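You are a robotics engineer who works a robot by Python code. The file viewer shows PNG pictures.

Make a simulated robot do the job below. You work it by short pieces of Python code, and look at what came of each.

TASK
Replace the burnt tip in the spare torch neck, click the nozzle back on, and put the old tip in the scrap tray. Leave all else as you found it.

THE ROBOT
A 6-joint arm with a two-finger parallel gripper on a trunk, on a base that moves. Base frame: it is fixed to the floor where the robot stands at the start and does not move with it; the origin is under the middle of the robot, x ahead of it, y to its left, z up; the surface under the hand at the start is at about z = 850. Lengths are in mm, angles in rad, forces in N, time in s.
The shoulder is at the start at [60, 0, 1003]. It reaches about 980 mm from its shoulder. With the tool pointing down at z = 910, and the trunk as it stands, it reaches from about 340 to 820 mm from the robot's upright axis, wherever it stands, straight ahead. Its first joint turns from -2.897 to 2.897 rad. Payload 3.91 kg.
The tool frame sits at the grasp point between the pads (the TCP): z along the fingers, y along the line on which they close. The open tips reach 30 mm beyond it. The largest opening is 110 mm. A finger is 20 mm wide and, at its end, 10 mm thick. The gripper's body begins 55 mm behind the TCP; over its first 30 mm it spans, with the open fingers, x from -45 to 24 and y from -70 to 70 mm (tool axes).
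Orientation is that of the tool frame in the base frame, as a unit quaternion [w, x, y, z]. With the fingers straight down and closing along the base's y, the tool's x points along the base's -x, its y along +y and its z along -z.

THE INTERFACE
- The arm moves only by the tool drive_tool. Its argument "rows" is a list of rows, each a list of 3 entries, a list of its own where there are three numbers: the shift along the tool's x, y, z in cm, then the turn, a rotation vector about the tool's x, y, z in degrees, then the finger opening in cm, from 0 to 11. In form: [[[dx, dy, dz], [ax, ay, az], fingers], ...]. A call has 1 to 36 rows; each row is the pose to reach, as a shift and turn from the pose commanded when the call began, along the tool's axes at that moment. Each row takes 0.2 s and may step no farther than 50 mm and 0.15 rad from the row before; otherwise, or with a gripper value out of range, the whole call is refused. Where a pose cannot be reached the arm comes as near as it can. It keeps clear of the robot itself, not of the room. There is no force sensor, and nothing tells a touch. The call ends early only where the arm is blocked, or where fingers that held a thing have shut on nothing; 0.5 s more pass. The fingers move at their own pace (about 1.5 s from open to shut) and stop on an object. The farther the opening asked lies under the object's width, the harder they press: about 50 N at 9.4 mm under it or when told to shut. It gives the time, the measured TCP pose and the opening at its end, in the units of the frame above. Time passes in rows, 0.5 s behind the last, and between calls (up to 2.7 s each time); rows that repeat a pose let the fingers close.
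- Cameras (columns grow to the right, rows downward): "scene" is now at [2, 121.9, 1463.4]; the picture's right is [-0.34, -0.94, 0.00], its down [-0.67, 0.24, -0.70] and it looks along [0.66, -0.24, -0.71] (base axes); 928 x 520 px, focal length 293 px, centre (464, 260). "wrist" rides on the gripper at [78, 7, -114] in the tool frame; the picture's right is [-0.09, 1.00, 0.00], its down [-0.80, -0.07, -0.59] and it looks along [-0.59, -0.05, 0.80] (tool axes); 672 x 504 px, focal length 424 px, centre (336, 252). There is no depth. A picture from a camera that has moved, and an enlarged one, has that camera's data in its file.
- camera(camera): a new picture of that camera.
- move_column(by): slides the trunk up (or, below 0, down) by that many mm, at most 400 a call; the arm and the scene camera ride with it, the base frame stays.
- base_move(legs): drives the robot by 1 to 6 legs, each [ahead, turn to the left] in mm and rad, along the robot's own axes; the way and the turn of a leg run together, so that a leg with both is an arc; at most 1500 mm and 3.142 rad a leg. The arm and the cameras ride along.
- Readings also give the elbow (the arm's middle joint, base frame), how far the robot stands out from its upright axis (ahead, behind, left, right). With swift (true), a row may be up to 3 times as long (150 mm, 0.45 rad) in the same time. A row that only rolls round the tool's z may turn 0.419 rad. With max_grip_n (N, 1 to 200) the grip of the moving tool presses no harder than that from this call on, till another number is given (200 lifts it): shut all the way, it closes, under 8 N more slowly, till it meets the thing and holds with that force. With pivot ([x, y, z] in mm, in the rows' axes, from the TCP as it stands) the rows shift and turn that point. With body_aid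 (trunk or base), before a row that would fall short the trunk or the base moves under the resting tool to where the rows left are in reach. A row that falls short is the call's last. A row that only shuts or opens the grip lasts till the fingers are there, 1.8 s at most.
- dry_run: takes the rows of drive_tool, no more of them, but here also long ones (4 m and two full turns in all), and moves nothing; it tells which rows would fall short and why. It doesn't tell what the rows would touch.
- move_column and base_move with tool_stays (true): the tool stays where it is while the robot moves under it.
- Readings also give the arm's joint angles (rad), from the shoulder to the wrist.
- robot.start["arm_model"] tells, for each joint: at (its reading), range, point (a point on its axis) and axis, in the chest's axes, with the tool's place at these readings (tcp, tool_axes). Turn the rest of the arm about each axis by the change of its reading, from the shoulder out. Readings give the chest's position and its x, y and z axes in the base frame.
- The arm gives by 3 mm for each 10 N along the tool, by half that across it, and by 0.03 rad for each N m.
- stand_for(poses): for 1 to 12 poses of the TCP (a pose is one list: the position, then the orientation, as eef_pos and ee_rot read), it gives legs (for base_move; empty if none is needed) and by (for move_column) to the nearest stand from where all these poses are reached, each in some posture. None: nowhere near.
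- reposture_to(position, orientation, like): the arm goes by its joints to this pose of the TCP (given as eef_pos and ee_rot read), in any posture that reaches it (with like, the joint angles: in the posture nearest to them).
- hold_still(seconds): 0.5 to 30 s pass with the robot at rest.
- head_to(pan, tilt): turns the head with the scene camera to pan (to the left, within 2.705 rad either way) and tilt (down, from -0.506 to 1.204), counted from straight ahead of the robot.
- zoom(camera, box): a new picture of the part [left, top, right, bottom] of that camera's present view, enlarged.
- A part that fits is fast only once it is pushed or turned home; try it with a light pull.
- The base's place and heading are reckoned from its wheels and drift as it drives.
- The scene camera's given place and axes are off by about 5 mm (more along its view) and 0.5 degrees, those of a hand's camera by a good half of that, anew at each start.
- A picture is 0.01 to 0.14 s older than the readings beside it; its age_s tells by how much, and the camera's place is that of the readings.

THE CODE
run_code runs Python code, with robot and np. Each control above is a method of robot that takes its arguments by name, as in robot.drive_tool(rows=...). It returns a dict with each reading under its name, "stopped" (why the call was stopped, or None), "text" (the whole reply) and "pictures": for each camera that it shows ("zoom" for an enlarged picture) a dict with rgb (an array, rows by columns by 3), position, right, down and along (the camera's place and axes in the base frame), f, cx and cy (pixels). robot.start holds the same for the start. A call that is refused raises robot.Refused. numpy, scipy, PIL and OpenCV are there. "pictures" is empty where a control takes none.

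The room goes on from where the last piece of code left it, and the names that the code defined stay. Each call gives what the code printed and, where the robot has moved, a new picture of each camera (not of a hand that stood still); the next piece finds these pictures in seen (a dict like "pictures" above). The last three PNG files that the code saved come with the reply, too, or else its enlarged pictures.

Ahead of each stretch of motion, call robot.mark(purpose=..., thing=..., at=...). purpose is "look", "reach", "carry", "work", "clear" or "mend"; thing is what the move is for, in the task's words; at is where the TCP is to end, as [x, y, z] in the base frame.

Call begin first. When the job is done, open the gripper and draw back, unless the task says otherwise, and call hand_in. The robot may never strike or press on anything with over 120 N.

Request:
begin()

```text
The code runs in /workdir/runs/start0.
clock: 0.0
eef_pos: [458.1, 134.9, 1155.8]
ee_rot: [0.0, 0.0, 1.0, 0.0]
grip_width: 109.7
joint angles: [-0.326, 0.031, 0.0, 1.751, 0.0, 1.36, 0.326]
elbow: [111.4, 13.8, 1402.0]
trunk travel left (down, up): [-428.0, 182.0]
robot x, y, heading: [-3.4, 1.3, -0.001]
stands out: [507.0, 260.0, 263.0, 263.0]
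chest position: [0.4, -0.4, 1002.4]
chest axes: [[1.0, 0.0, -0.0001], [0.0, 1.0, 0.0], [0.0001, 0.0, 1.0]]
head pan, tilt: [-0.344, 0.794]
at 0 s; pictures: scene, wrist
```

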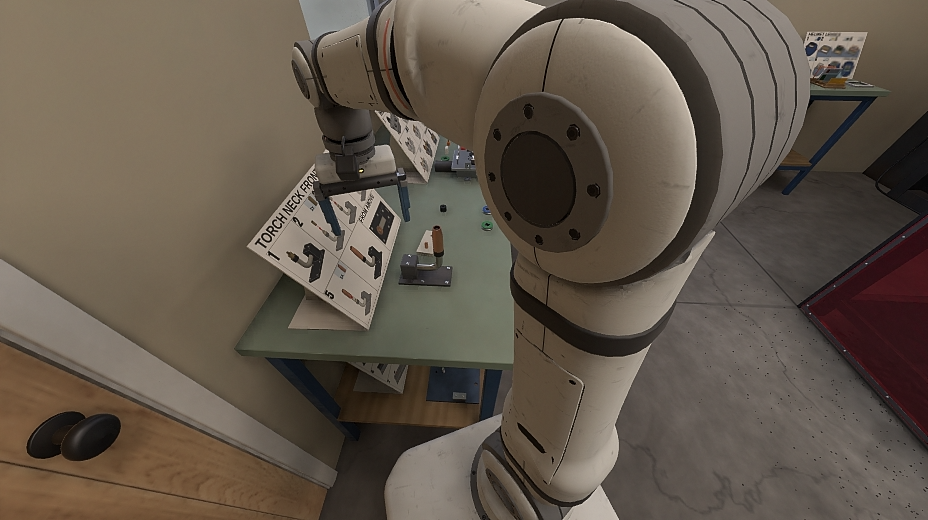

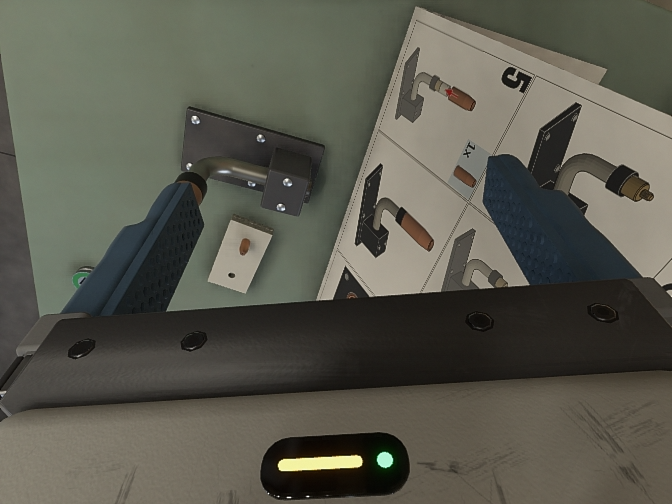

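```python
from PIL import Image
import json
def save(p,name):
    Image.fromarray(np.asarray(p['rgb']).astype('uint8')).save(name)
def Z(cam,box,name):
    r=robot.zoom(camera=cam,box=box); p=r['pictures']['zoom']; save(p,name); return p
z1=Z('scene',[240,150,420,340],'a.png')
z2=Z('scene',[385,190,505,300],'b.png')
z3=Z('scene',[370,100,500,220],'c.png')
print(robot.start['arm_model']); print(robot.start['text']); print(z1['rgb'].shape)
print({k:v for k,v in z1.items() if k!='rgb'})
```

```text
{'at': [-0.32603, 0.03124, 0.0, 1.75144, 0.0, 1.35909, 0.32603], 'range': [[-2.86234, 2.86234], [-1.46608, 2.05949], [0.0, 0.0], [0.03491, 2.56563], [-2.86234, 2.86234], [-2.00713, 2.00713], [-3.00197, 3.00197]], 'point': [[59.9, 0.0, -159.8], [59.9, 0.0, 0.2], [63.5, 1.2, 120.1], [107.5, 16.0, 398.8], [224.7, 55.7, 410.9], [457.7, 134.5, 358.0], [457.7, 134.5, 288.0]], 'axis': [[0.0001, 0.0, -1.0], [-0.3203, 0.9473, 0.0], [0.0, 0.0, 0.0], [-0.3203, 0.9473, 0.0], [0.9261, 0.3132, -0.2102], [-0.3203, 0.9473, 0.0], [0.0, 0.0, -1.0]], 'slides': [False, False, False, False, False, False, False], 'tcp': [457.7, 134.5, 153.0], 'tool_axes': [[-1.0, -0.0001, 0.0], [-0.0001, 1.0, 0.0], [0.0, 0.0, -1.0]]}
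clock: 0.0
eef_pos: [458.1, 134.9, 1155.8]
ee_rot: [0.0, 0.0, 1.0, 0.0]
grip_width: 109.7
joint angles: [-0.326, 0.031, 0.0, 1.751, 0.0, 1.36, 0.326]
elbow: [111.4, 13.8, 1402.0]
trunk travel left (down, up): [-428.0, 182.0]
robot x, y, heading: [-3.4, 1.3, -0.001]
stands out: [507.0, 260.0, 263.0, 263.0]
chest position: [0.4, -0.4, 1002.4]
chest axes: [[1.0, 0.0, -0.0001], [0.0, 1.0, 0.0], [0.0001, 0.0, 1.0]]
head pan, tilt: [-0.344, 0.794]
(520, 928, 3)
{'position': array([   2. ,  121.9, 1463.4]), 'right': array([-3.377e-01, -9.412e-01,  1.000e-04]), 'down': array([-0.6716,  0.2409, -0.7006]), 'along': array([ 0.6595, -0.2367, -0.7135]), 'f': 802.1, 'cx': 830.7, 'cy': 301.1, 'age_s': 0.037}
at 0 s; pictures: a.png, b.png, c.png
```

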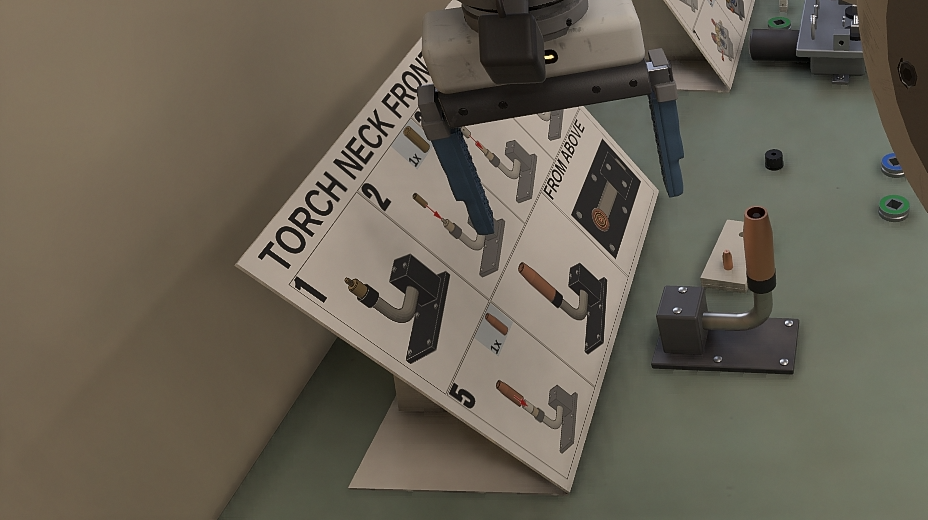

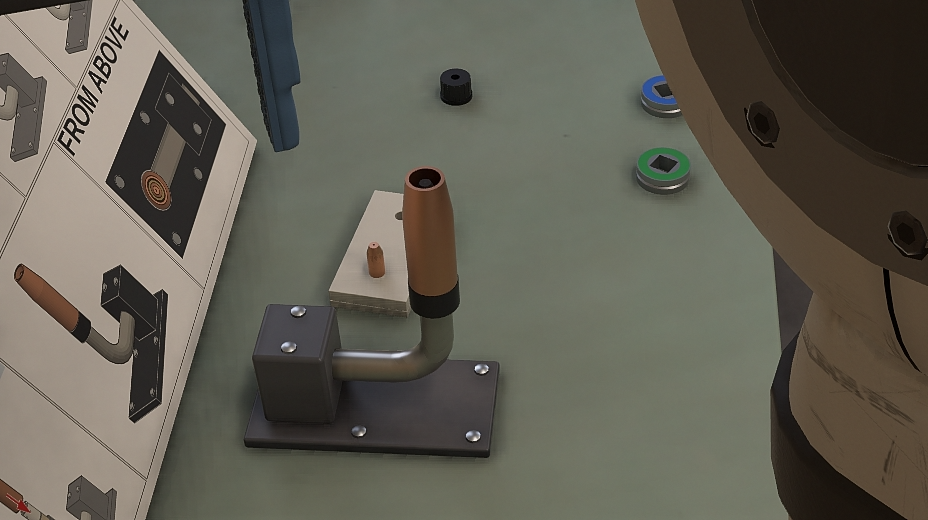

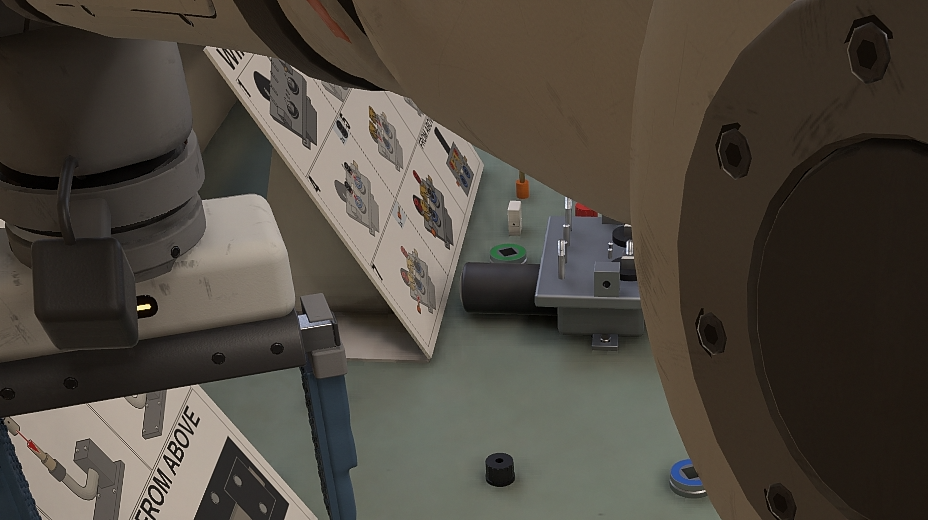

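```python
z1=Z('scene',[285,175,375,255],'a.png')
z2=Z('wrist',[370,0,672,230],'b.png')
z3=Z('wrist',[160,90,360,300],'c.png')
```

```text
at 0 s; pictures: a.png, b.png, c.png
```

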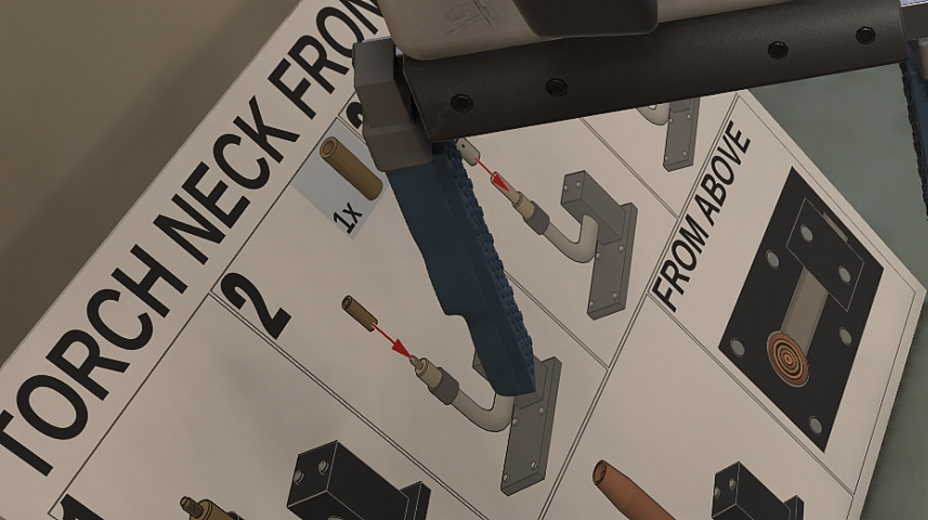

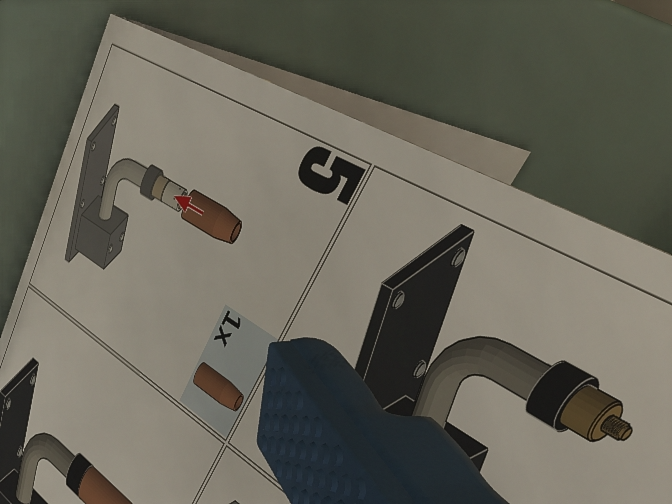

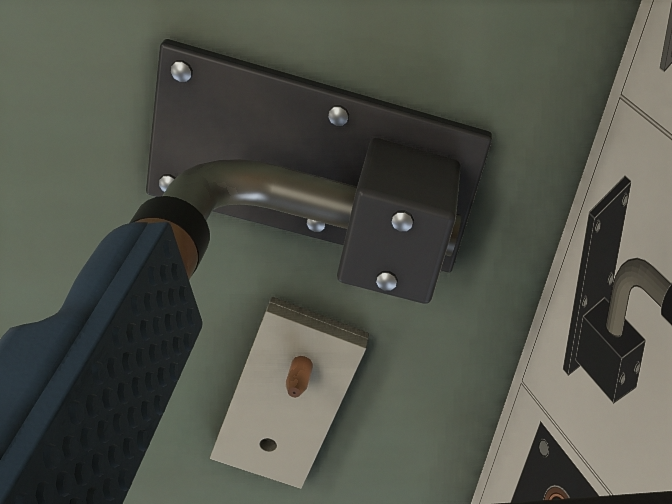

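```python
from scipy.spatial.transform import Rotation as Rot
def ray(p,u,v):
    d=np.array(p['along'])+np.array(p['right'])*(u-p['cx'])/p['f']+np.array(p['down'])*(v-p['cy'])/p['f']
    return np.array(p['position'],float),d/np.linalg.norm(d)
def onz(p,u,v,z):
    o,d=ray(p,u,v); return o+d*(z-o[2])/d[2]
def proj(p,X):
    d=np.array(X,float)-p['position']; w=d@p['along']
    return np.array([p['cx']+p['f']*(d@p['right'])/w,p['cy']+p['f']*(d@p['down'])/w])
def tri(*rs):
    A=np.zeros((3,3));b=np.zeros(3)
    for o,d in rs:
        M=np.eye(3)-np.outer(d,d);A+=M;b+=M@o
    X=np.linalg.solve(A,b)
    return X,[round(float(np.linalg.norm(np.cross(X-o,d))),2) for o,d in rs]
np.set_printoptions(precision=2,suppress=True)
W0=z3
S0=Z('scene',[385,190,505,300],'a.png')
for n,a,b in [('screwA',(298,312),(386,281)),('screwB',(289,347),(402,221)),('pl1',(359,431),(338,116)),('pl2',(473,436),(181,71)),('pl3',(481,369),(166,184)),('tip',(374,244),(294,393)),('blockc',(330,291),(366,348)),('blockd',(375,191),(302,488))]:
    print(n,*tri(ray(S0,*a),ray(W0,*b)))
S=robot.start['pictures']['scene']
for u,v in [(237,350),(512,363),(510,245),(487,226),(443,208)]: print(onz(S,u,v,850))
Z('scene',[330,340,520,440],'a.png')
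Z('scene',[780,20,928,200],'b.png')
Z('wrist',[0,150,200,350],'c.png')
```

```text
screwA [591.52  67.04 896.53] [1.61, 1.61]
screwB [563.69  78.23 898.08] [1.4, 1.4]
pl1 [538.99  49.16 841.26] [2.0, 2.0]
pl2 [513.13 -13.07 841.39] [2.37, 2.37]
pl3 [562.62 -33.92 842.09] [2.83, 2.83]
tip [666.99   5.15 867.18] [1.41, 1.41]
blockc [661.66  38.55 840.43] [1.1, 1.1]
blockd [756.07 -15.67 835.95] [1.53, 1.53]
[474.13 495.88 850.  ]
[237.33 -73.8  850.  ]
[ 582.13 -237.24  850.  ]
[ 691.74 -206.52  850.  ]
[837.81 -98.81 850.  ]
at 0 s; pictures: a.png, b.png, c.png
```

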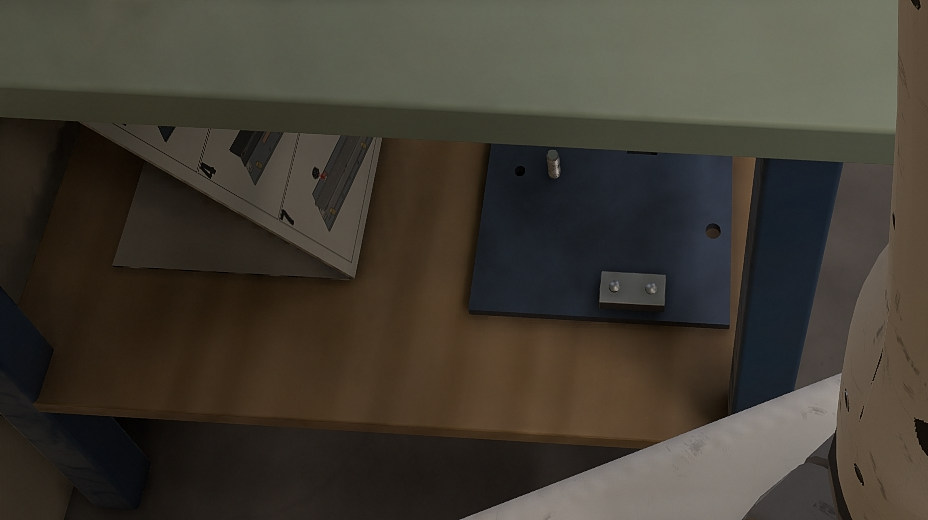

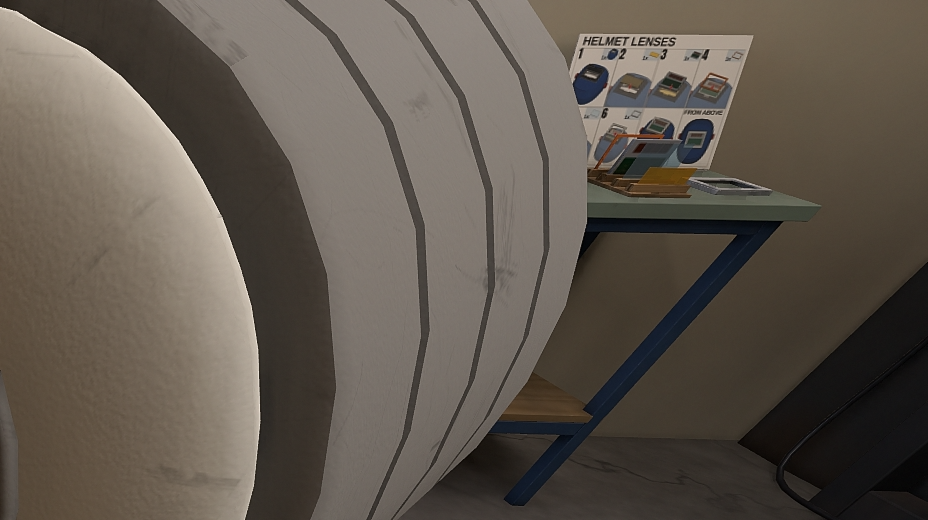

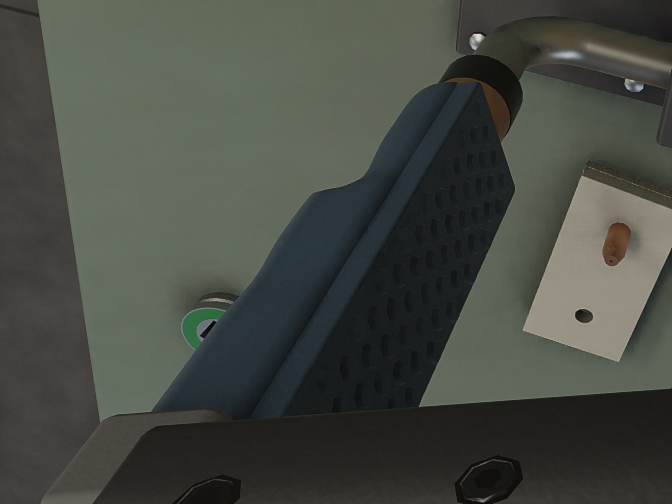

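```python
X,e=tri(ray(S0,435,301),ray(W0,170,235)); print('collar',X,e)
o,d=ray(S0,425,178)
t=((X[:2]-o[:2])@d[:2])/(d[:2]@d[:2]); print('top',o+d*t, 'dia mm',48*t*(d@S0['along'])/S0['f'])
def q2R(q): return Rot.from_quat([q[1],q[2],q[3],q[0]])
def R2q(R):
    x=R.as_quat(); return [x[3],x[0],x[1],x[2]]
DOWN=q2R([0,0,1,0])
def yawR(deg): return Rot.from_euler('z',deg,degrees=True)*DOWN
print({k:v for k,v in robot.start.items() if k not in('pictures','text','arm_model')})
print(robot.stand_for(poses=[[540,-10,1090,0,0,1,0],[540,-10,960,0,0,1,0],[667,5,880,0,0,1,0],[500,-100,890,0,0,1,0]])['text'])
```

```text
collar [548.49  -5.36 922.59] [2.64, 2.64]
top [ 548.86   -3.76 1008.62] dia mm 24.76668107991142
{'stopped': None, 'clock': 0.0, 'eef_pos': [458.1, 134.9, 1155.8], 'ee_rot': [0.0, 0.0, 1.0, 0.0], 'grip_width': 109.7, 'joint angles': [-0.326, 0.031, 0.0, 1.751, 0.0, 1.36, 0.326], 'elbow': [111.4, 13.8, 1402.0], 'trunk travel left (down, up)': [-428.0, 182.0], 'robot x, y, heading': [-3.4, 1.3, -0.001], 'stands out': [507.0, 260.0, 263.0, 263.0], 'chest position': [0.4, -0.4, 1002.4], 'chest axes': [[1.0, 0.0, -0.0001], [0.0, 1.0, 0.0], [0.0001, 0.0, 1.0]], 'head pan, tilt': [-0.344, 0.794]}
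legs: []
by: 0.0
at 0 s; pictures: scene, wrist
```

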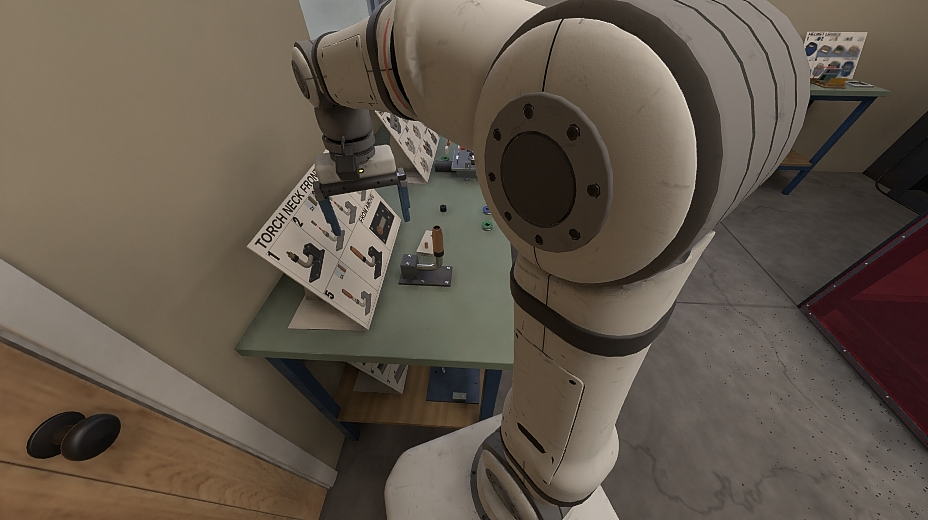

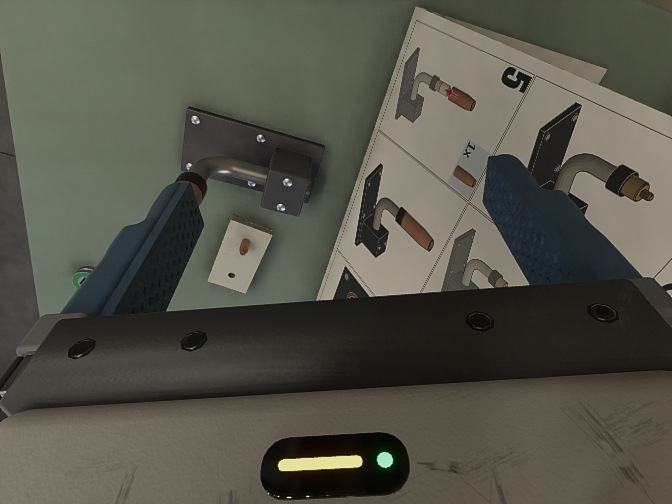

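```python
from scipy.interpolate import PchipInterpolator
class St: pass
st=St(); st.p=np.array(robot.start['eef_pos'],float); st.R=DOWN; st.g=110.; st.log=[]
def send(poses,**kw):
    """poses: list of (pos, Rot, grip mm) in base frame"""
    rows=[]; prev=np.zeros(3)
    for p,R,g in poses:
        d=st.R.inv().apply(np.array(p)-st.p)/10
        rv=(st.R.inv()*R).as_rotvec()
        n=np.linalg.norm(rv)
        if n>1e-6:
            c=[rv*(1+2*np.pi*k/n) for k in(-1,0,1)]
            rv=min(c,key=lambda a:np.linalg.norm(a-prev))
        prev=rv
        rows.append([[float(x) for x in d],[float(x) for x in np.degrees(rv)],float(g)/10])
    r=robot.drive_tool(rows=rows,**kw)
    st.p,st.R,st.g=np.array(poses[-1][0],float),poses[-1][1],poses[-1][2]
    st.r=r; st.log.append(r)
    er=(q2R(r['ee_rot'])*st.R.inv()).as_rotvec()
    print('t',r['clock'],'cmd',st.p,'meas',r['eef_pos'],'rot err deg',np.degrees(er),'grip',r['grip_width'],'j7',r['joint angles'][6],'stopped',r['stopped'])
    if r['stopped']: print(r['text'])
    return r
def path(wps,v=130.,w=70.,nmin=2,start=None):
    """smooth path through waypoints (pos,Rot,grip); v mean mm/s, w mean deg/s"""
    P=[start or (st.p,st.R,st.g)]+[(np.array(p,float),R,g) for p,R,g in wps]
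    T=[0]
    for a,b in zip(P,P[1:]):
        T.append(T[-1]+max(np.linalg.norm(b[0]-a[0])/v,np.degrees((b[1]*a[1].inv()).magnitude())/w,0.05))
    T=np.array(T); n=max(nmin,int(np.ceil(T[-1]/0.2)))
    rv=[np.zeros(3)]
    for a,b in zip(P,P[1:]): rv.append((b[1]*P[0][1].inv()).as_rotvec())
    Y=np.array([np.r_[p[0],r_,p[2]] for p,r_ in zip(P,rv)])
    f=PchipInterpolator(T,Y)
    out=[]
    for i in range(1,n+1):
        s=i/n; s=0.35*s+0.65*(3*s*s-2*s**3)
        y=f(s*T[-1]); out.append((y[:3],Rot.from_rotvec(y[3:6])*P[0][1],float(np.clip(y[6],0,110))))
    out[-1]=P[-1]
    return out
def go(p,R=None,g=None,v=130.,w=25.,nmin=2,**kw):
    return send(path([(p,st.R if R is None else R,st.g if g is None else g)],v,w,nmin),**kw)
W0full=robot.camera(camera='wrist')['pictures']['wrist']
robot.mark(purpose='reach',thing='nozzle',at=[545,-5,1080])
r=go([545,-5,1080],g=60)
```

```text
t 1.9 cmd [ 545.   -5. 1080.] meas [543.6, -3.3, 1081.0] rot err deg [0.23 0.23 0.  ] grip 60.1 j7 -0.014 stopped None
at 2 s; pictures: scene, wrist
```

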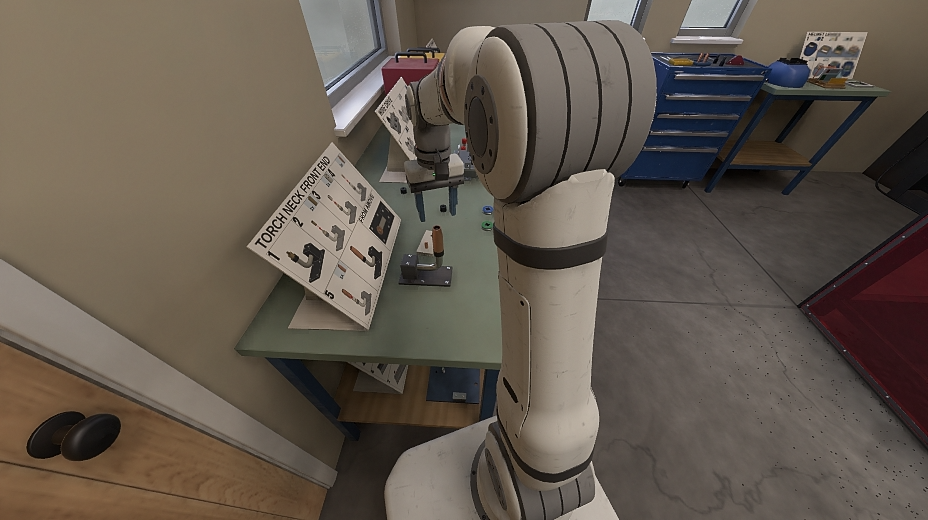

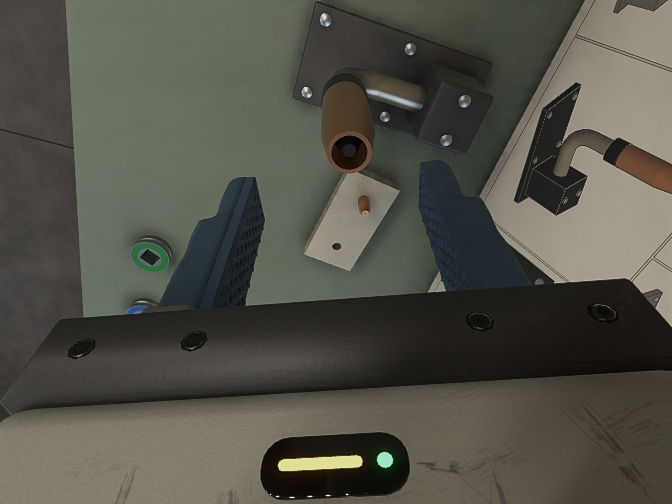

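```python
W1full=seen['wrist']; S1=seen['scene']
Z('scene',[300,145,390,230],'a.png')
Z('scene',[640,30,780,100],'b.png')
W1=Z('wrist',[220,0,580,270],'c.png')
print(W1['position'],W1full['position'])
```

```text
[ 464.5    0.9 1197. ] [ 464.5    0.9 1197. ]
at 2 s; pictures: a.png, b.png, c.png
```

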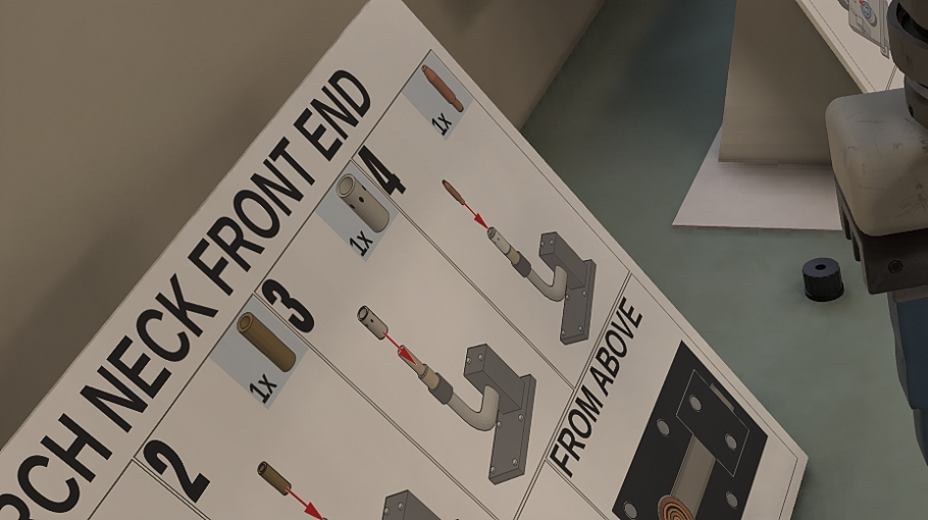

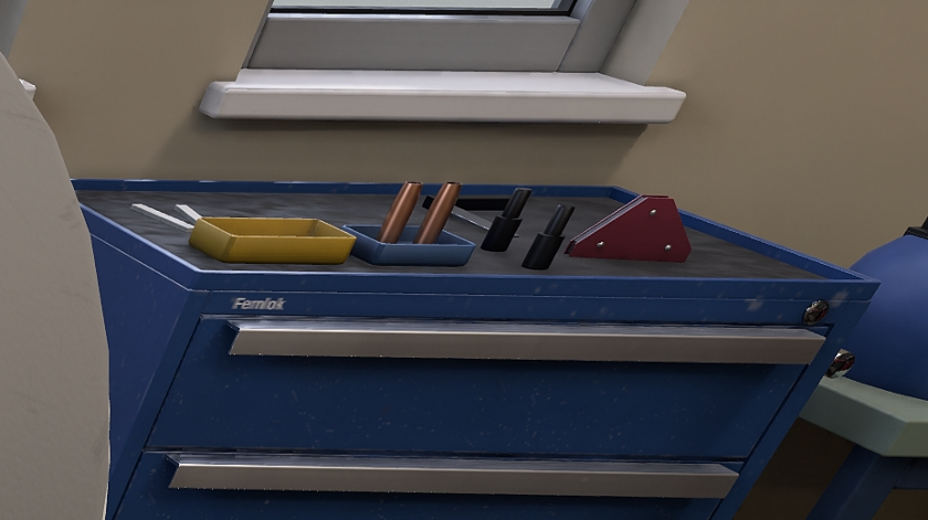

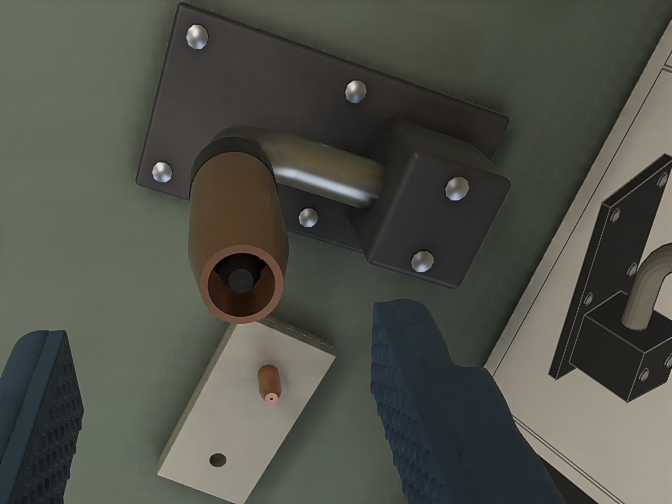

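```python
def camtool(p,r):
    R=q2R(r['ee_rot']).inv()
    return R.apply(p['position']-np.array(r['eef_pos'])),R.apply(p['right']),R.apply(p['down']),R.apply(p['along'])
np.set_printoptions(precision=4,suppress=True)
print(camtool(W0,robot.start)); print(camtool(W1,r)); print(camtool(r['pictures']['wrist'],r) if r['pictures'] else None)
rr=robot.camera(camera='wrist'); print(rr['text']); print(r['text'])
np.set_printoptions(precision=2,suppress=True)
for n,a,b in [('screwA',(422,261),(386,281)),('screwB',(457,188),(402,221)),('pl1',(356,91),(338,116)),('pl2',(197,37),(181,71)),('pl3',(162,172),(167,184)),('tip',(271.5,398.5),(294,393)),('blockc',(334,356),(366,348)),('blocke',(158,474),(211,459)),('hole',(218,460),(268,444.5)),('plcorner',(180,3),(165,41))]:
    print(n,*tri(ray(W1,*a),ray(W0,*b)))
print('nozzle top',tri(ray(W1,242,284),ray(S0,425,178)))
N1=Z('wrist',[290,65,402,185],'a.png')
B1=Z('wrist',[295,160,407,275],'b.png')
Z('scene',[326,148,346,168],'c.png')
```

```text
(array([  79.1,    5.9, -114. ]), array([-0.0886,  0.996 ,  0.0005]), array([-0.8013, -0.0709, -0.594 ]), array([-0.5917, -0.053 ,  0.8045]))
(array([  79.5633,    4.6633, -115.6649]), array([-0.0865,  0.9963, -0.0009]), array([-0.8016, -0.07  , -0.5937]), array([-0.5916, -0.0507,  0.8046]))
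None
taken
clock: 1.9
eef_pos: [543.6, -3.3, 1081.0]
ee_rot: [-0.002, 0.0, 1.0, 0.002]
grip_width: 60.1
joint angles: [0.01, 0.222, 0.0, 1.716, 0.003, 1.208, -0.014]
elbow: [184.0, -0.8, 1385.1]
joints allow a turn about the tool's z of: [2.967, -2.967]
trunk travel left (down, up): [-428.0, 182.0]
robot x, y, heading: [-3.4, 1.3, -0.001]
stands out: [588.0, 260.0, 263.0, 263.0]
chest position: [0.3, -0.3, 1002.4]
chest axes: [[1.0, 0.0, -0.0001], [0.0, 1.0, -0.0002], [0.0001, 0.0002, 1.0]]
head pan, tilt: [-0.344, 0.794]
screwA [582.03  68.85 913.68] [0.29, 0.29]
screwB [556.19  79.43 913.47] [0.26, 0.26]
pl1 [532.11  51.29 860.61] [0.25, 0.25]
pl2 [508.08  -8.71 860.09] [0.09, 0.09]
pl3 [555.23 -27.93 862.5 ] [0.03, 0.03]
tip [651.65  11.16 889.03] [0.49, 0.49]
blockc [647.05  42.68 862.44] [0.55, 0.55]
blocke [706.22 -48.97 865.98] [0.7, 0.7]
hole [699.66 -17.18 866.01] [0.34, 0.34]
plcorner [497.25 -14.01 853.95] [0.27, 0.27]
nozzle top (array([ 540.72,   -0.28, 1016.07]), [1.6, 1.6])
at 2 s; pictures: a.png, b.png, c.png
```

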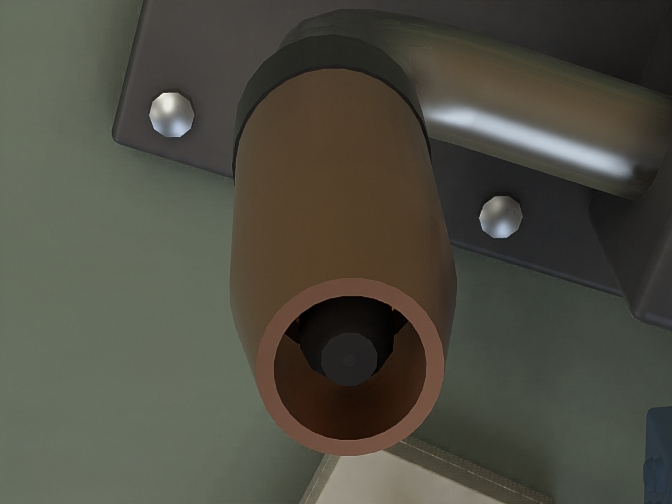

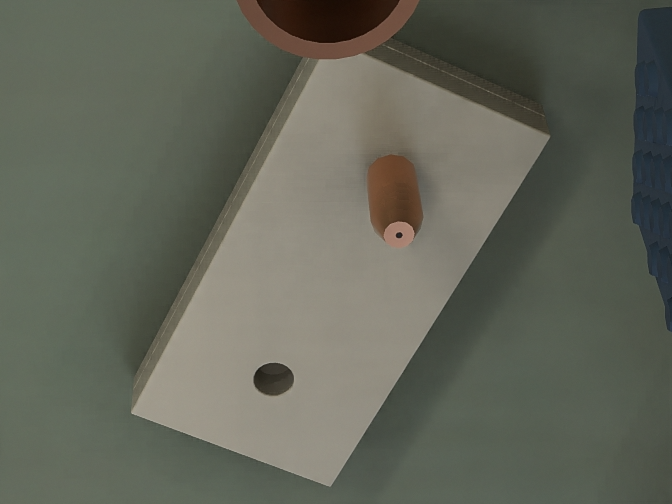

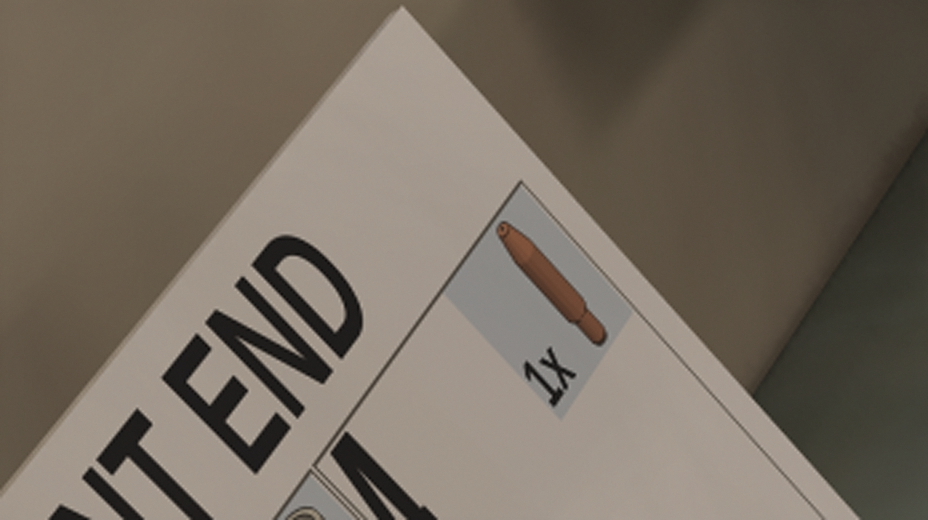

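```python
import cv2
from scipy.optimize import least_squares
from scipy.ndimage import map_coordinates, gaussian_filter
AM=robot.start['arm_model']
def fk(r):
    p=np.array(AM['tcp'],float); R=Rot.from_matrix(np.array(AM['tool_axes']).T)
    for i in range(6,-1,-1):
        Q=Rot.from_rotvec(np.array(AM['axis'][i])*(r['joint angles'][i]-AM['at'][i])); c=np.array(AM['point'][i])
        p=Q.apply(p-c)+c; R=Q*R
    C=Rot.from_matrix(np.array(r['chest axes']).T)
    return C.apply(p)+r['chest position'],C*R
for x in (robot.start,r): 
    p,R=fk(x); print(p,np.degrees((R*DOWN.inv()).as_rotvec()))
def circ(c,rad,n=72):
    a=np.linspace(0,2*np.pi,n); return np.c_[c[0]+rad*np.cos(a),c[1]+rad*np.sin(a),np.full(n,c[2])]
def overlay(p,curves,name,box=None,s=1):
    im=np.asarray(p['rgb']).astype('uint8'); box=box or [0,0,im.shape[1],im.shape[0]]
    im=cv2.resize(im[box[1]:box[3],box[0]:box[2]],None,fx=s,fy=s,interpolation=cv2.INTER_CUBIC)
    im=(255*(im/255.)**0.7).astype('uint8')
    for c in curves:
        for X in c:
            u=(proj(p,X)-box[:2])*s; cv2.circle(im,(int(u[0]),int(u[1])),1,(0,255,0),-1)
    Image.fromarray(im).save(name)
def fitc(obs,x0):
    def res(x): return [np.linalg.norm(onz(p,u,v,x[2])[:2]-x[:2])-x[3] for p,u,v in obs]
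    s=least_squares(res,x0); return s.x,s.fun
for z in (1010,1016,1022):
    c=onz(N1,350.5,366,z); print(z,c,np.linalg.norm(onz(N1,257,366,z)-onz(N1,444,366,z)))
c=onz(N1,350.5,366,1016)
cur=[circ(c,7.4),circ([c[0],c[1],940],12.5),circ([c[0],c[1],926],12.5)]
overlay(W0,cur,'a.png',[100,150,280,310],4)
overlay(N1,cur,'b.png')
S2=robot.zoom(camera='scene',box=[395,205,480,292])['pictures']['zoom']
overlay(S2,cur,'c.png')
```

```text
[ 458.01  134.05 1155.62] [-0.    0.02  0.01]
[ 543.15   -4.54 1081.9 ] [0.15 0.25 0.17]
1010 [ 543.91    1.13 1010.  ] 20.762920466738173
1016 [ 541.37    1.12 1016.  ] 20.096730505238558
1022 [ 538.82    1.12 1022.  ] 19.430540543738935
at 2 s; pictures: a.png, b.png, c.png
```

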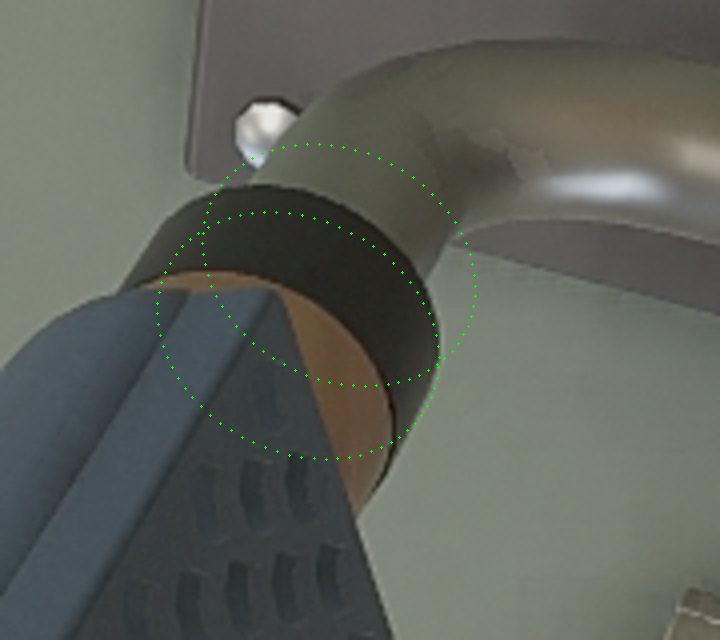

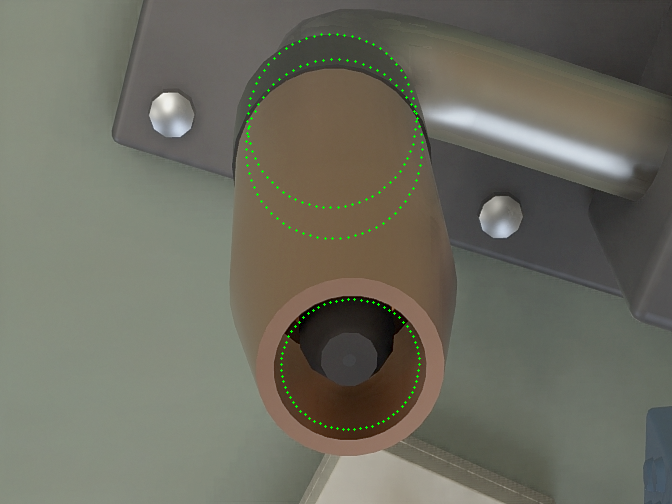

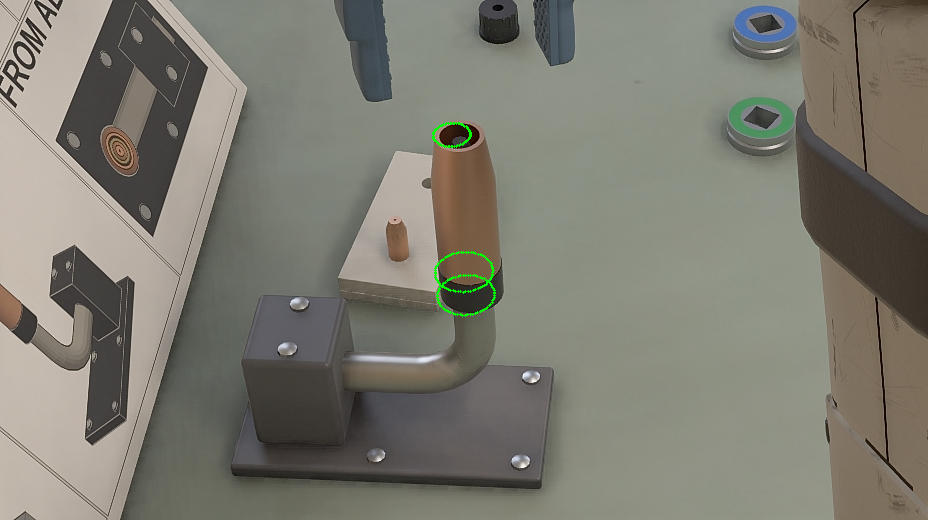

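```python
a=[(140,287),(200,271),(250,275),(300,293),(350,335),(385,390),(392,440),(380,480)]
b=[(237,160),(245,124),(270,91),(300,74),(335,68),(370,76),(400,99),(422,132),(429,160)]
x,f=fitc([(W0,100+u/4,150+v/4) for u,v in a]+[(N1,u,v) for u,v in b],[541,1,940,13]); print(x,f)
a=[(175,215),(220,189),(265,184),(320,195),(370,224),(415,275),(438,330),(435,380)]
b=[(236,108),(258,68),(290,43),(330,35),(370,43),(405,70),(424,110)]
x,f=fitc([(W0,100+u/4,150+v/4) for u,v in a]+[(N1,u,v) for u,v in b],[541,1,930,13]); print(x,f)
FL=Z('wrist',[185,165,297,249],'a.png'); FR=Z('wrist',[395,150,507,234],'b.png')
np.set_printoptions(precision=4,suppress=True)
for p in(W0,W1): print(p['position'],p['right'],p['down'],p['along'],p['f'],p['cx'],p['cy'])
print(W1full['f'],W1full['cx'],FL['f'],FL['cx'],FL['cy'])
np.set_printoptions(precision=2,suppress=True)
```

```text
[539.45   0.62 955.83  13.18] [-0.35 -0.27 -0.11  0.08 -0.1   0.08  0.15  0.17 -0.31  0.09  0.3   0.31
  0.33  0.2  -0.19 -0.21 -0.17]
[539.3    0.68 941.    13.75] [-0.68 -0.2   0.    0.14  0.01 -0.17  0.03  0.07  0.13  0.17  0.31  0.15
  0.14  0.04 -0.14]
[ 379.   140.8 1269.8] [ 0.0886  0.996  -0.0005] [ 0.8013 -0.0709  0.594 ] [ 0.5917 -0.053  -0.8045] 1017.5 518.4 388.8
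[ 464.5    0.9 1197. ] [0.0865 0.9963 0.0045] [ 0.804  -0.0724  0.5902] [ 0.5884 -0.0475 -0.8072] 791.4 216.5 470.4
423.9 336.0 2543.7 906.0 522.0
at 2 s; pictures: a.png, b.png
```

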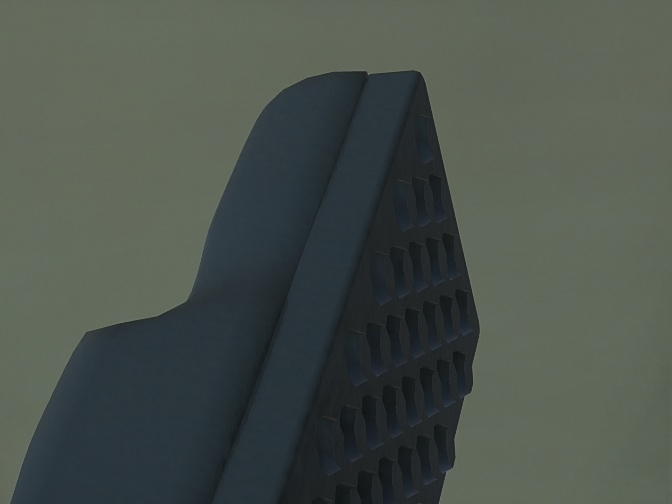

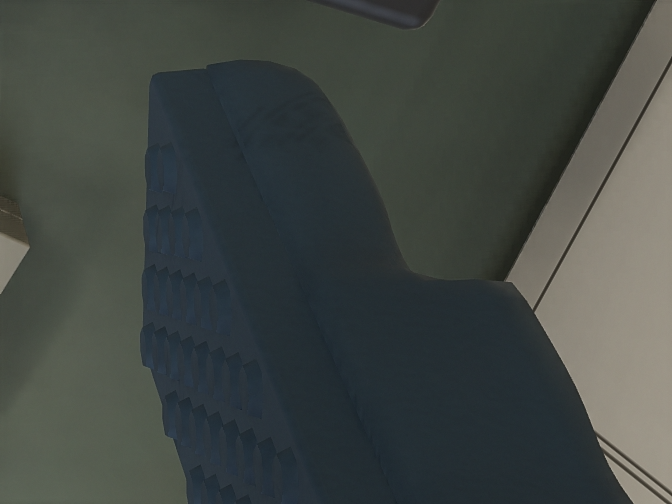

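```python
Rc_t=np.array([[-0.0886,0.996,0.0005],[-0.8013,-0.0709,-0.594],[-0.5917,-0.053,0.8045]]).T
U,_,Vt=np.linalg.svd(Rc_t); Rc_t=U@Vt
def tcam(p,pos=(78,7,-114),Rm=None):
    Rm=Rc_t if Rm is None else Rm
    return dict(rgb=p['rgb'],f=p['f'],cx=p['cx'],cy=p['cy'],position=np.array(pos,float),right=Rm[:,0],down=Rm[:,1],along=Rm[:,2])
for p,u,v in[(FL,424,72),(FL,479,332),(FR,151,74),(FR,143,355),(W0,170,222),(W0,202,324)]:
    print(onz(tcam(p),u,v,30))
for u,v in[(81,349),(193,341),(480,321.5),(603,312.5)]: print(onz(tcam(W1full),u,v,-63))
```

```text
[  9.42 -29.29  30.  ]
[ -9.71 -29.46  30.  ]
[ 9.92 31.73 30.  ]
[-9.94 31.78 30.  ]
[  9.33 -54.08  30.  ]
[ -9.74 -54.26  30.  ]
[ 22.91 -44.02 -63.  ]
[ 23.21 -23.31 -63.  ]
[ 23.69  26.74 -63.  ]
[ 24.04  46.97 -63.  ]
at 2 s; pictures: none, as the robot has not moved
```

```python
robot.mark(purpose='reach',thing='nozzle',at=[540.5,1.2,1000])
r=send(path([([540.8,1.0,1050],DOWN,52),([540.5,1.2,1000],DOWN,42)],v=70))
def shot(name,boxes=()):
    d=dict(r=st.r,cmd=(st.p.copy(),st.R),full=robot.camera(camera='wrist')['pictures']['wrist'])
    d['z']=[robot.zoom(camera='wrist',box=list(b))['pictures']['zoom'] for b in boxes]
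    SH[name]=d; return d
SH={}
def est(r,p):
    Rc=np.array([p['right'],p['down'],p['along']]).T; R3=Rot.from_matrix(Rc@Rc_t.T)
    p3=p['position']-R3.apply([78,7,-114]); p2,R2=fk(r); p1,R1=np.array(r['eef_pos']),q2R(r['ee_rot'])
    for a,b in((p1,R1),(p2,R2),(p3,R3)): print('   ',a,np.degrees((b*st.R.inv()).as_rotvec()))
    return (p1+p2+p3)/3
d=shot('n_open',[(220,0,556,300)]); print(est(r,d['full'])); save(d['z'][0],'a.png')
S3=Z('scene',[395,190,490,292],'b.png')
```

```text
t 3.6 cmd [ 540.5    1.2 1000. ] meas [540.3, 0.8, 1001.0] rot err deg [0.11 0.11 0.  ] grip 43.3 j7 0.0 stopped None
    [ 540.3    0.8 1001. ] [0.11 0.11 0.  ]
    [ 540.44    1.39 1000.53] [0.1  0.13 0.12]
    [ 539.37    1.01 1000.33] [0.11 0.12 0.07]
[ 540.04    1.06 1000.62]
at 4 s; pictures: scene, wrist, a.png, b.png
```

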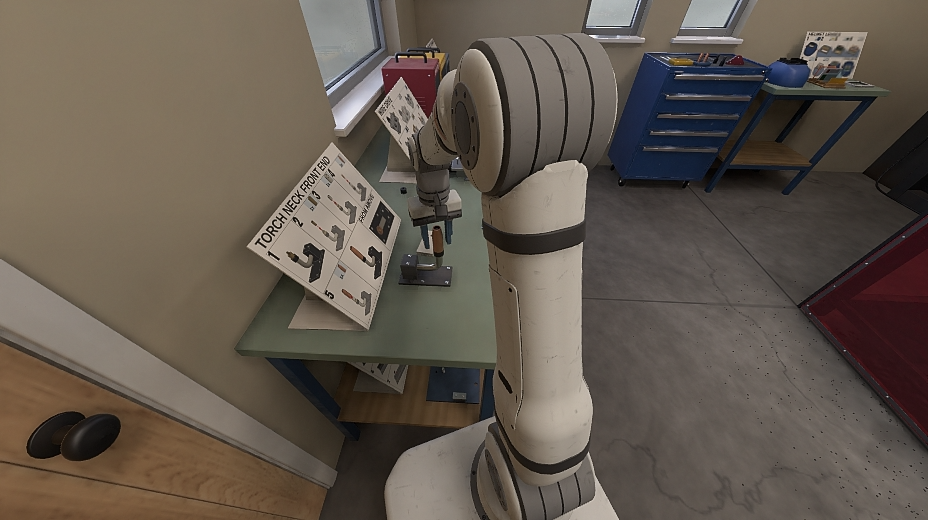

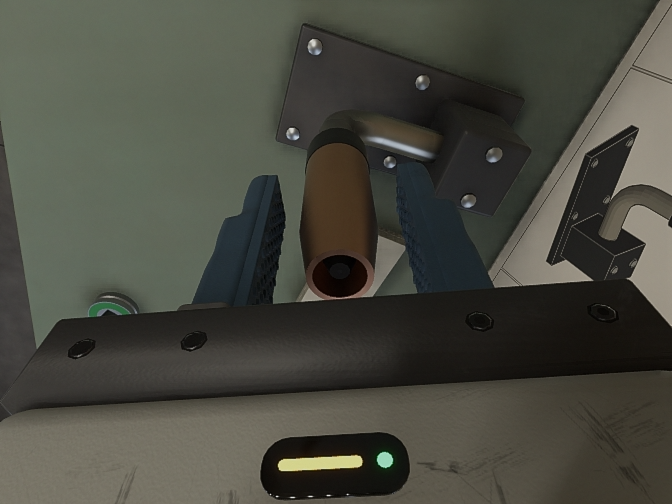

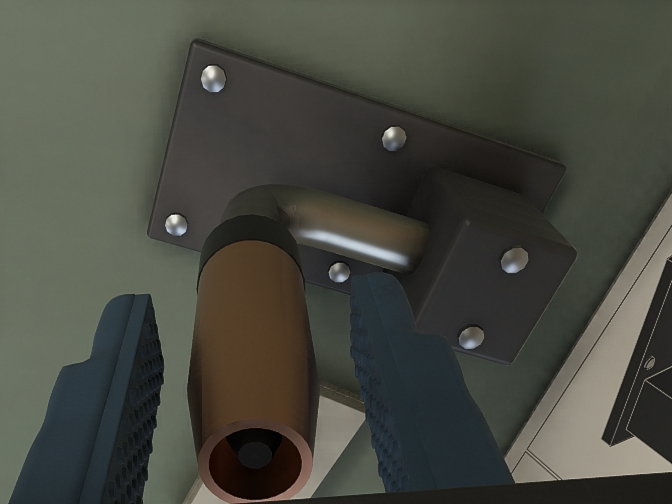

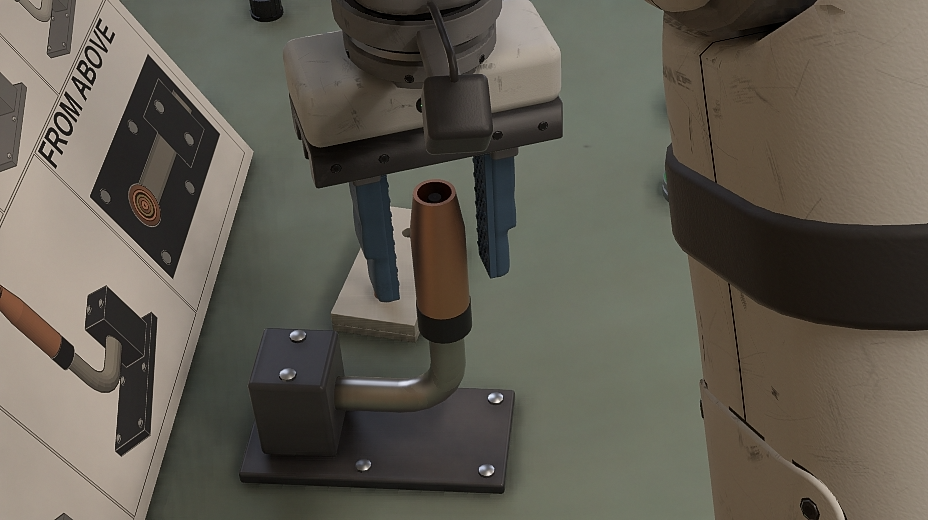

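```python
import time
def mosaic(name,x0=112,x1=672,y0=0,y1=336):
    t=time.time(); full=robot.camera(camera='wrist'); pf=full['pictures']['wrist']
    im=np.zeros((336*6,672*6,3),'uint8')
    for y in range(y0,y1,84):
        for x in range(x0,x1,112):
            p=robot.zoom(camera='wrist',box=[x,y,x+112,y+84])['pictures']['zoom']
            im[y*6:y*6+504,x*6:x*6+672]=p['rgb']
    m=dict(rgb=im,f=2543.7,cx=336*6.,cy=252*6.,position=pf['position'],right=pf['right'],down=pf['down'],along=pf['along'],r={k:v for k,v in full.items() if k!='pictures'},cmd=(st.p.copy(),st.R),full=pf)
    M[name]=m; return m
M={}
def crop(m,box,name,s=1,gam=0.7):
    im=m['rgb'][box[1]:box[3],box[0]:box[2]]
    im=cv2.resize(im,None,fx=s,fy=s,interpolation=cv2.INTER_AREA if s<1 else cv2.INTER_CUBIC)
    Image.fromarray((255*(im/255.)**gam).astype('uint8')).save(name)
t=time.time(); m=mosaic('n_open'); print(time.time()-t, m['r']['clock'])
crop(m,[1500,640,2600,1840],'a.png',0.8)
def edgefit(p,x0,fix=None,arc=(0,360),w=6,it=3,n=90,sign=0,verbose=False):
    """snap a horizontal circle (x,y,z,r) to image edges, z fixed; returns params and edge px"""
    if 'sm' not in p: p['sm']=cv2.GaussianBlur(np.asarray(p['rgb']).astype('float32'),(0,0),1.2)
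    x=np.array(x0,float)
    for k in range(it):
        a=np.radians(np.linspace(arc[0],arc[1],n,endpoint=False)); pts=[]
        for t in a:
            e=np.array([np.cos(t),np.sin(t),0]); u=proj(p,x[:3]+x[3]*e); u2=proj(p,x[:3]+(x[3]+.1)*e); nn=(u2-u)/np.linalg.norm(u2-u)
            s=np.arange(-w,w+.01,.25); q=u[None]+s[:,None]*nn-0.5
            v=np.stack([map_coordinates(p['sm'][...,c],[q[:,1],q[:,0]],order=1) for c in range(3)],1)
            g=v[4:]-v[:-4]; g=np.linalg.norm(g,axis=1) if sign==0 else sign*g.sum(1)
            i=np.argmax(g); pts.append(u+s[i+2]*nn)
        P=np.array([onz(p,u,v,x[2])[:2] for u,v in pts])
        s=least_squares(lambda y:np.linalg.norm(P-y[:2],axis=1)-(y[2] if fix is None else fix),[x[0],x[1],x[3]],loss='cauchy',f_scale=0.05)
        x=np.array([s.x[0],s.x[1],x[2],s.x[2] if fix is None else fix]); w=max(3,w*0.6)
    if verbose: print('edgefit',x,'med res',np.median(abs(s.fun)).round(3))
    return x,np.array(pts)[abs(s.fun)<0.2]
def cray(p,x): 
    d=x[:3]-p['position']; return np.array(p['position'],float),d/np.linalg.norm(d)
c1,_=edgefit(N1,np.r_[onz(N1,350.5,366,1020),9.8],verbose=True)
c2,_=edgefit(m,np.r_[onz(SH['n_open']['z'][0],255,462,1020),9.8],w=15,verbose=True)
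Xn,e=tri(cray(N1,c1),cray(m,c2)); print(Xn,e)
print('radius',c1[3]*(N1['position'][2]-Xn[2])/(N1['position'][2]-1020),c2[3]*(m['position'][2]-Xn[2])/(m['position'][2]-1020),m['position'])
```

```text
Traceback (most recent call last):
  File "code12", line 17, in <module>
    t=time.time(); m=mosaic('n_open'); print(time.time()-t, m['r']['clock'])
                                                            ~~~~~~^^^^^^^^^
KeyError: 'clock'
at 4 s; pictures: 050_zoom.png, 051_zoom.png, 052_zoom.png
```

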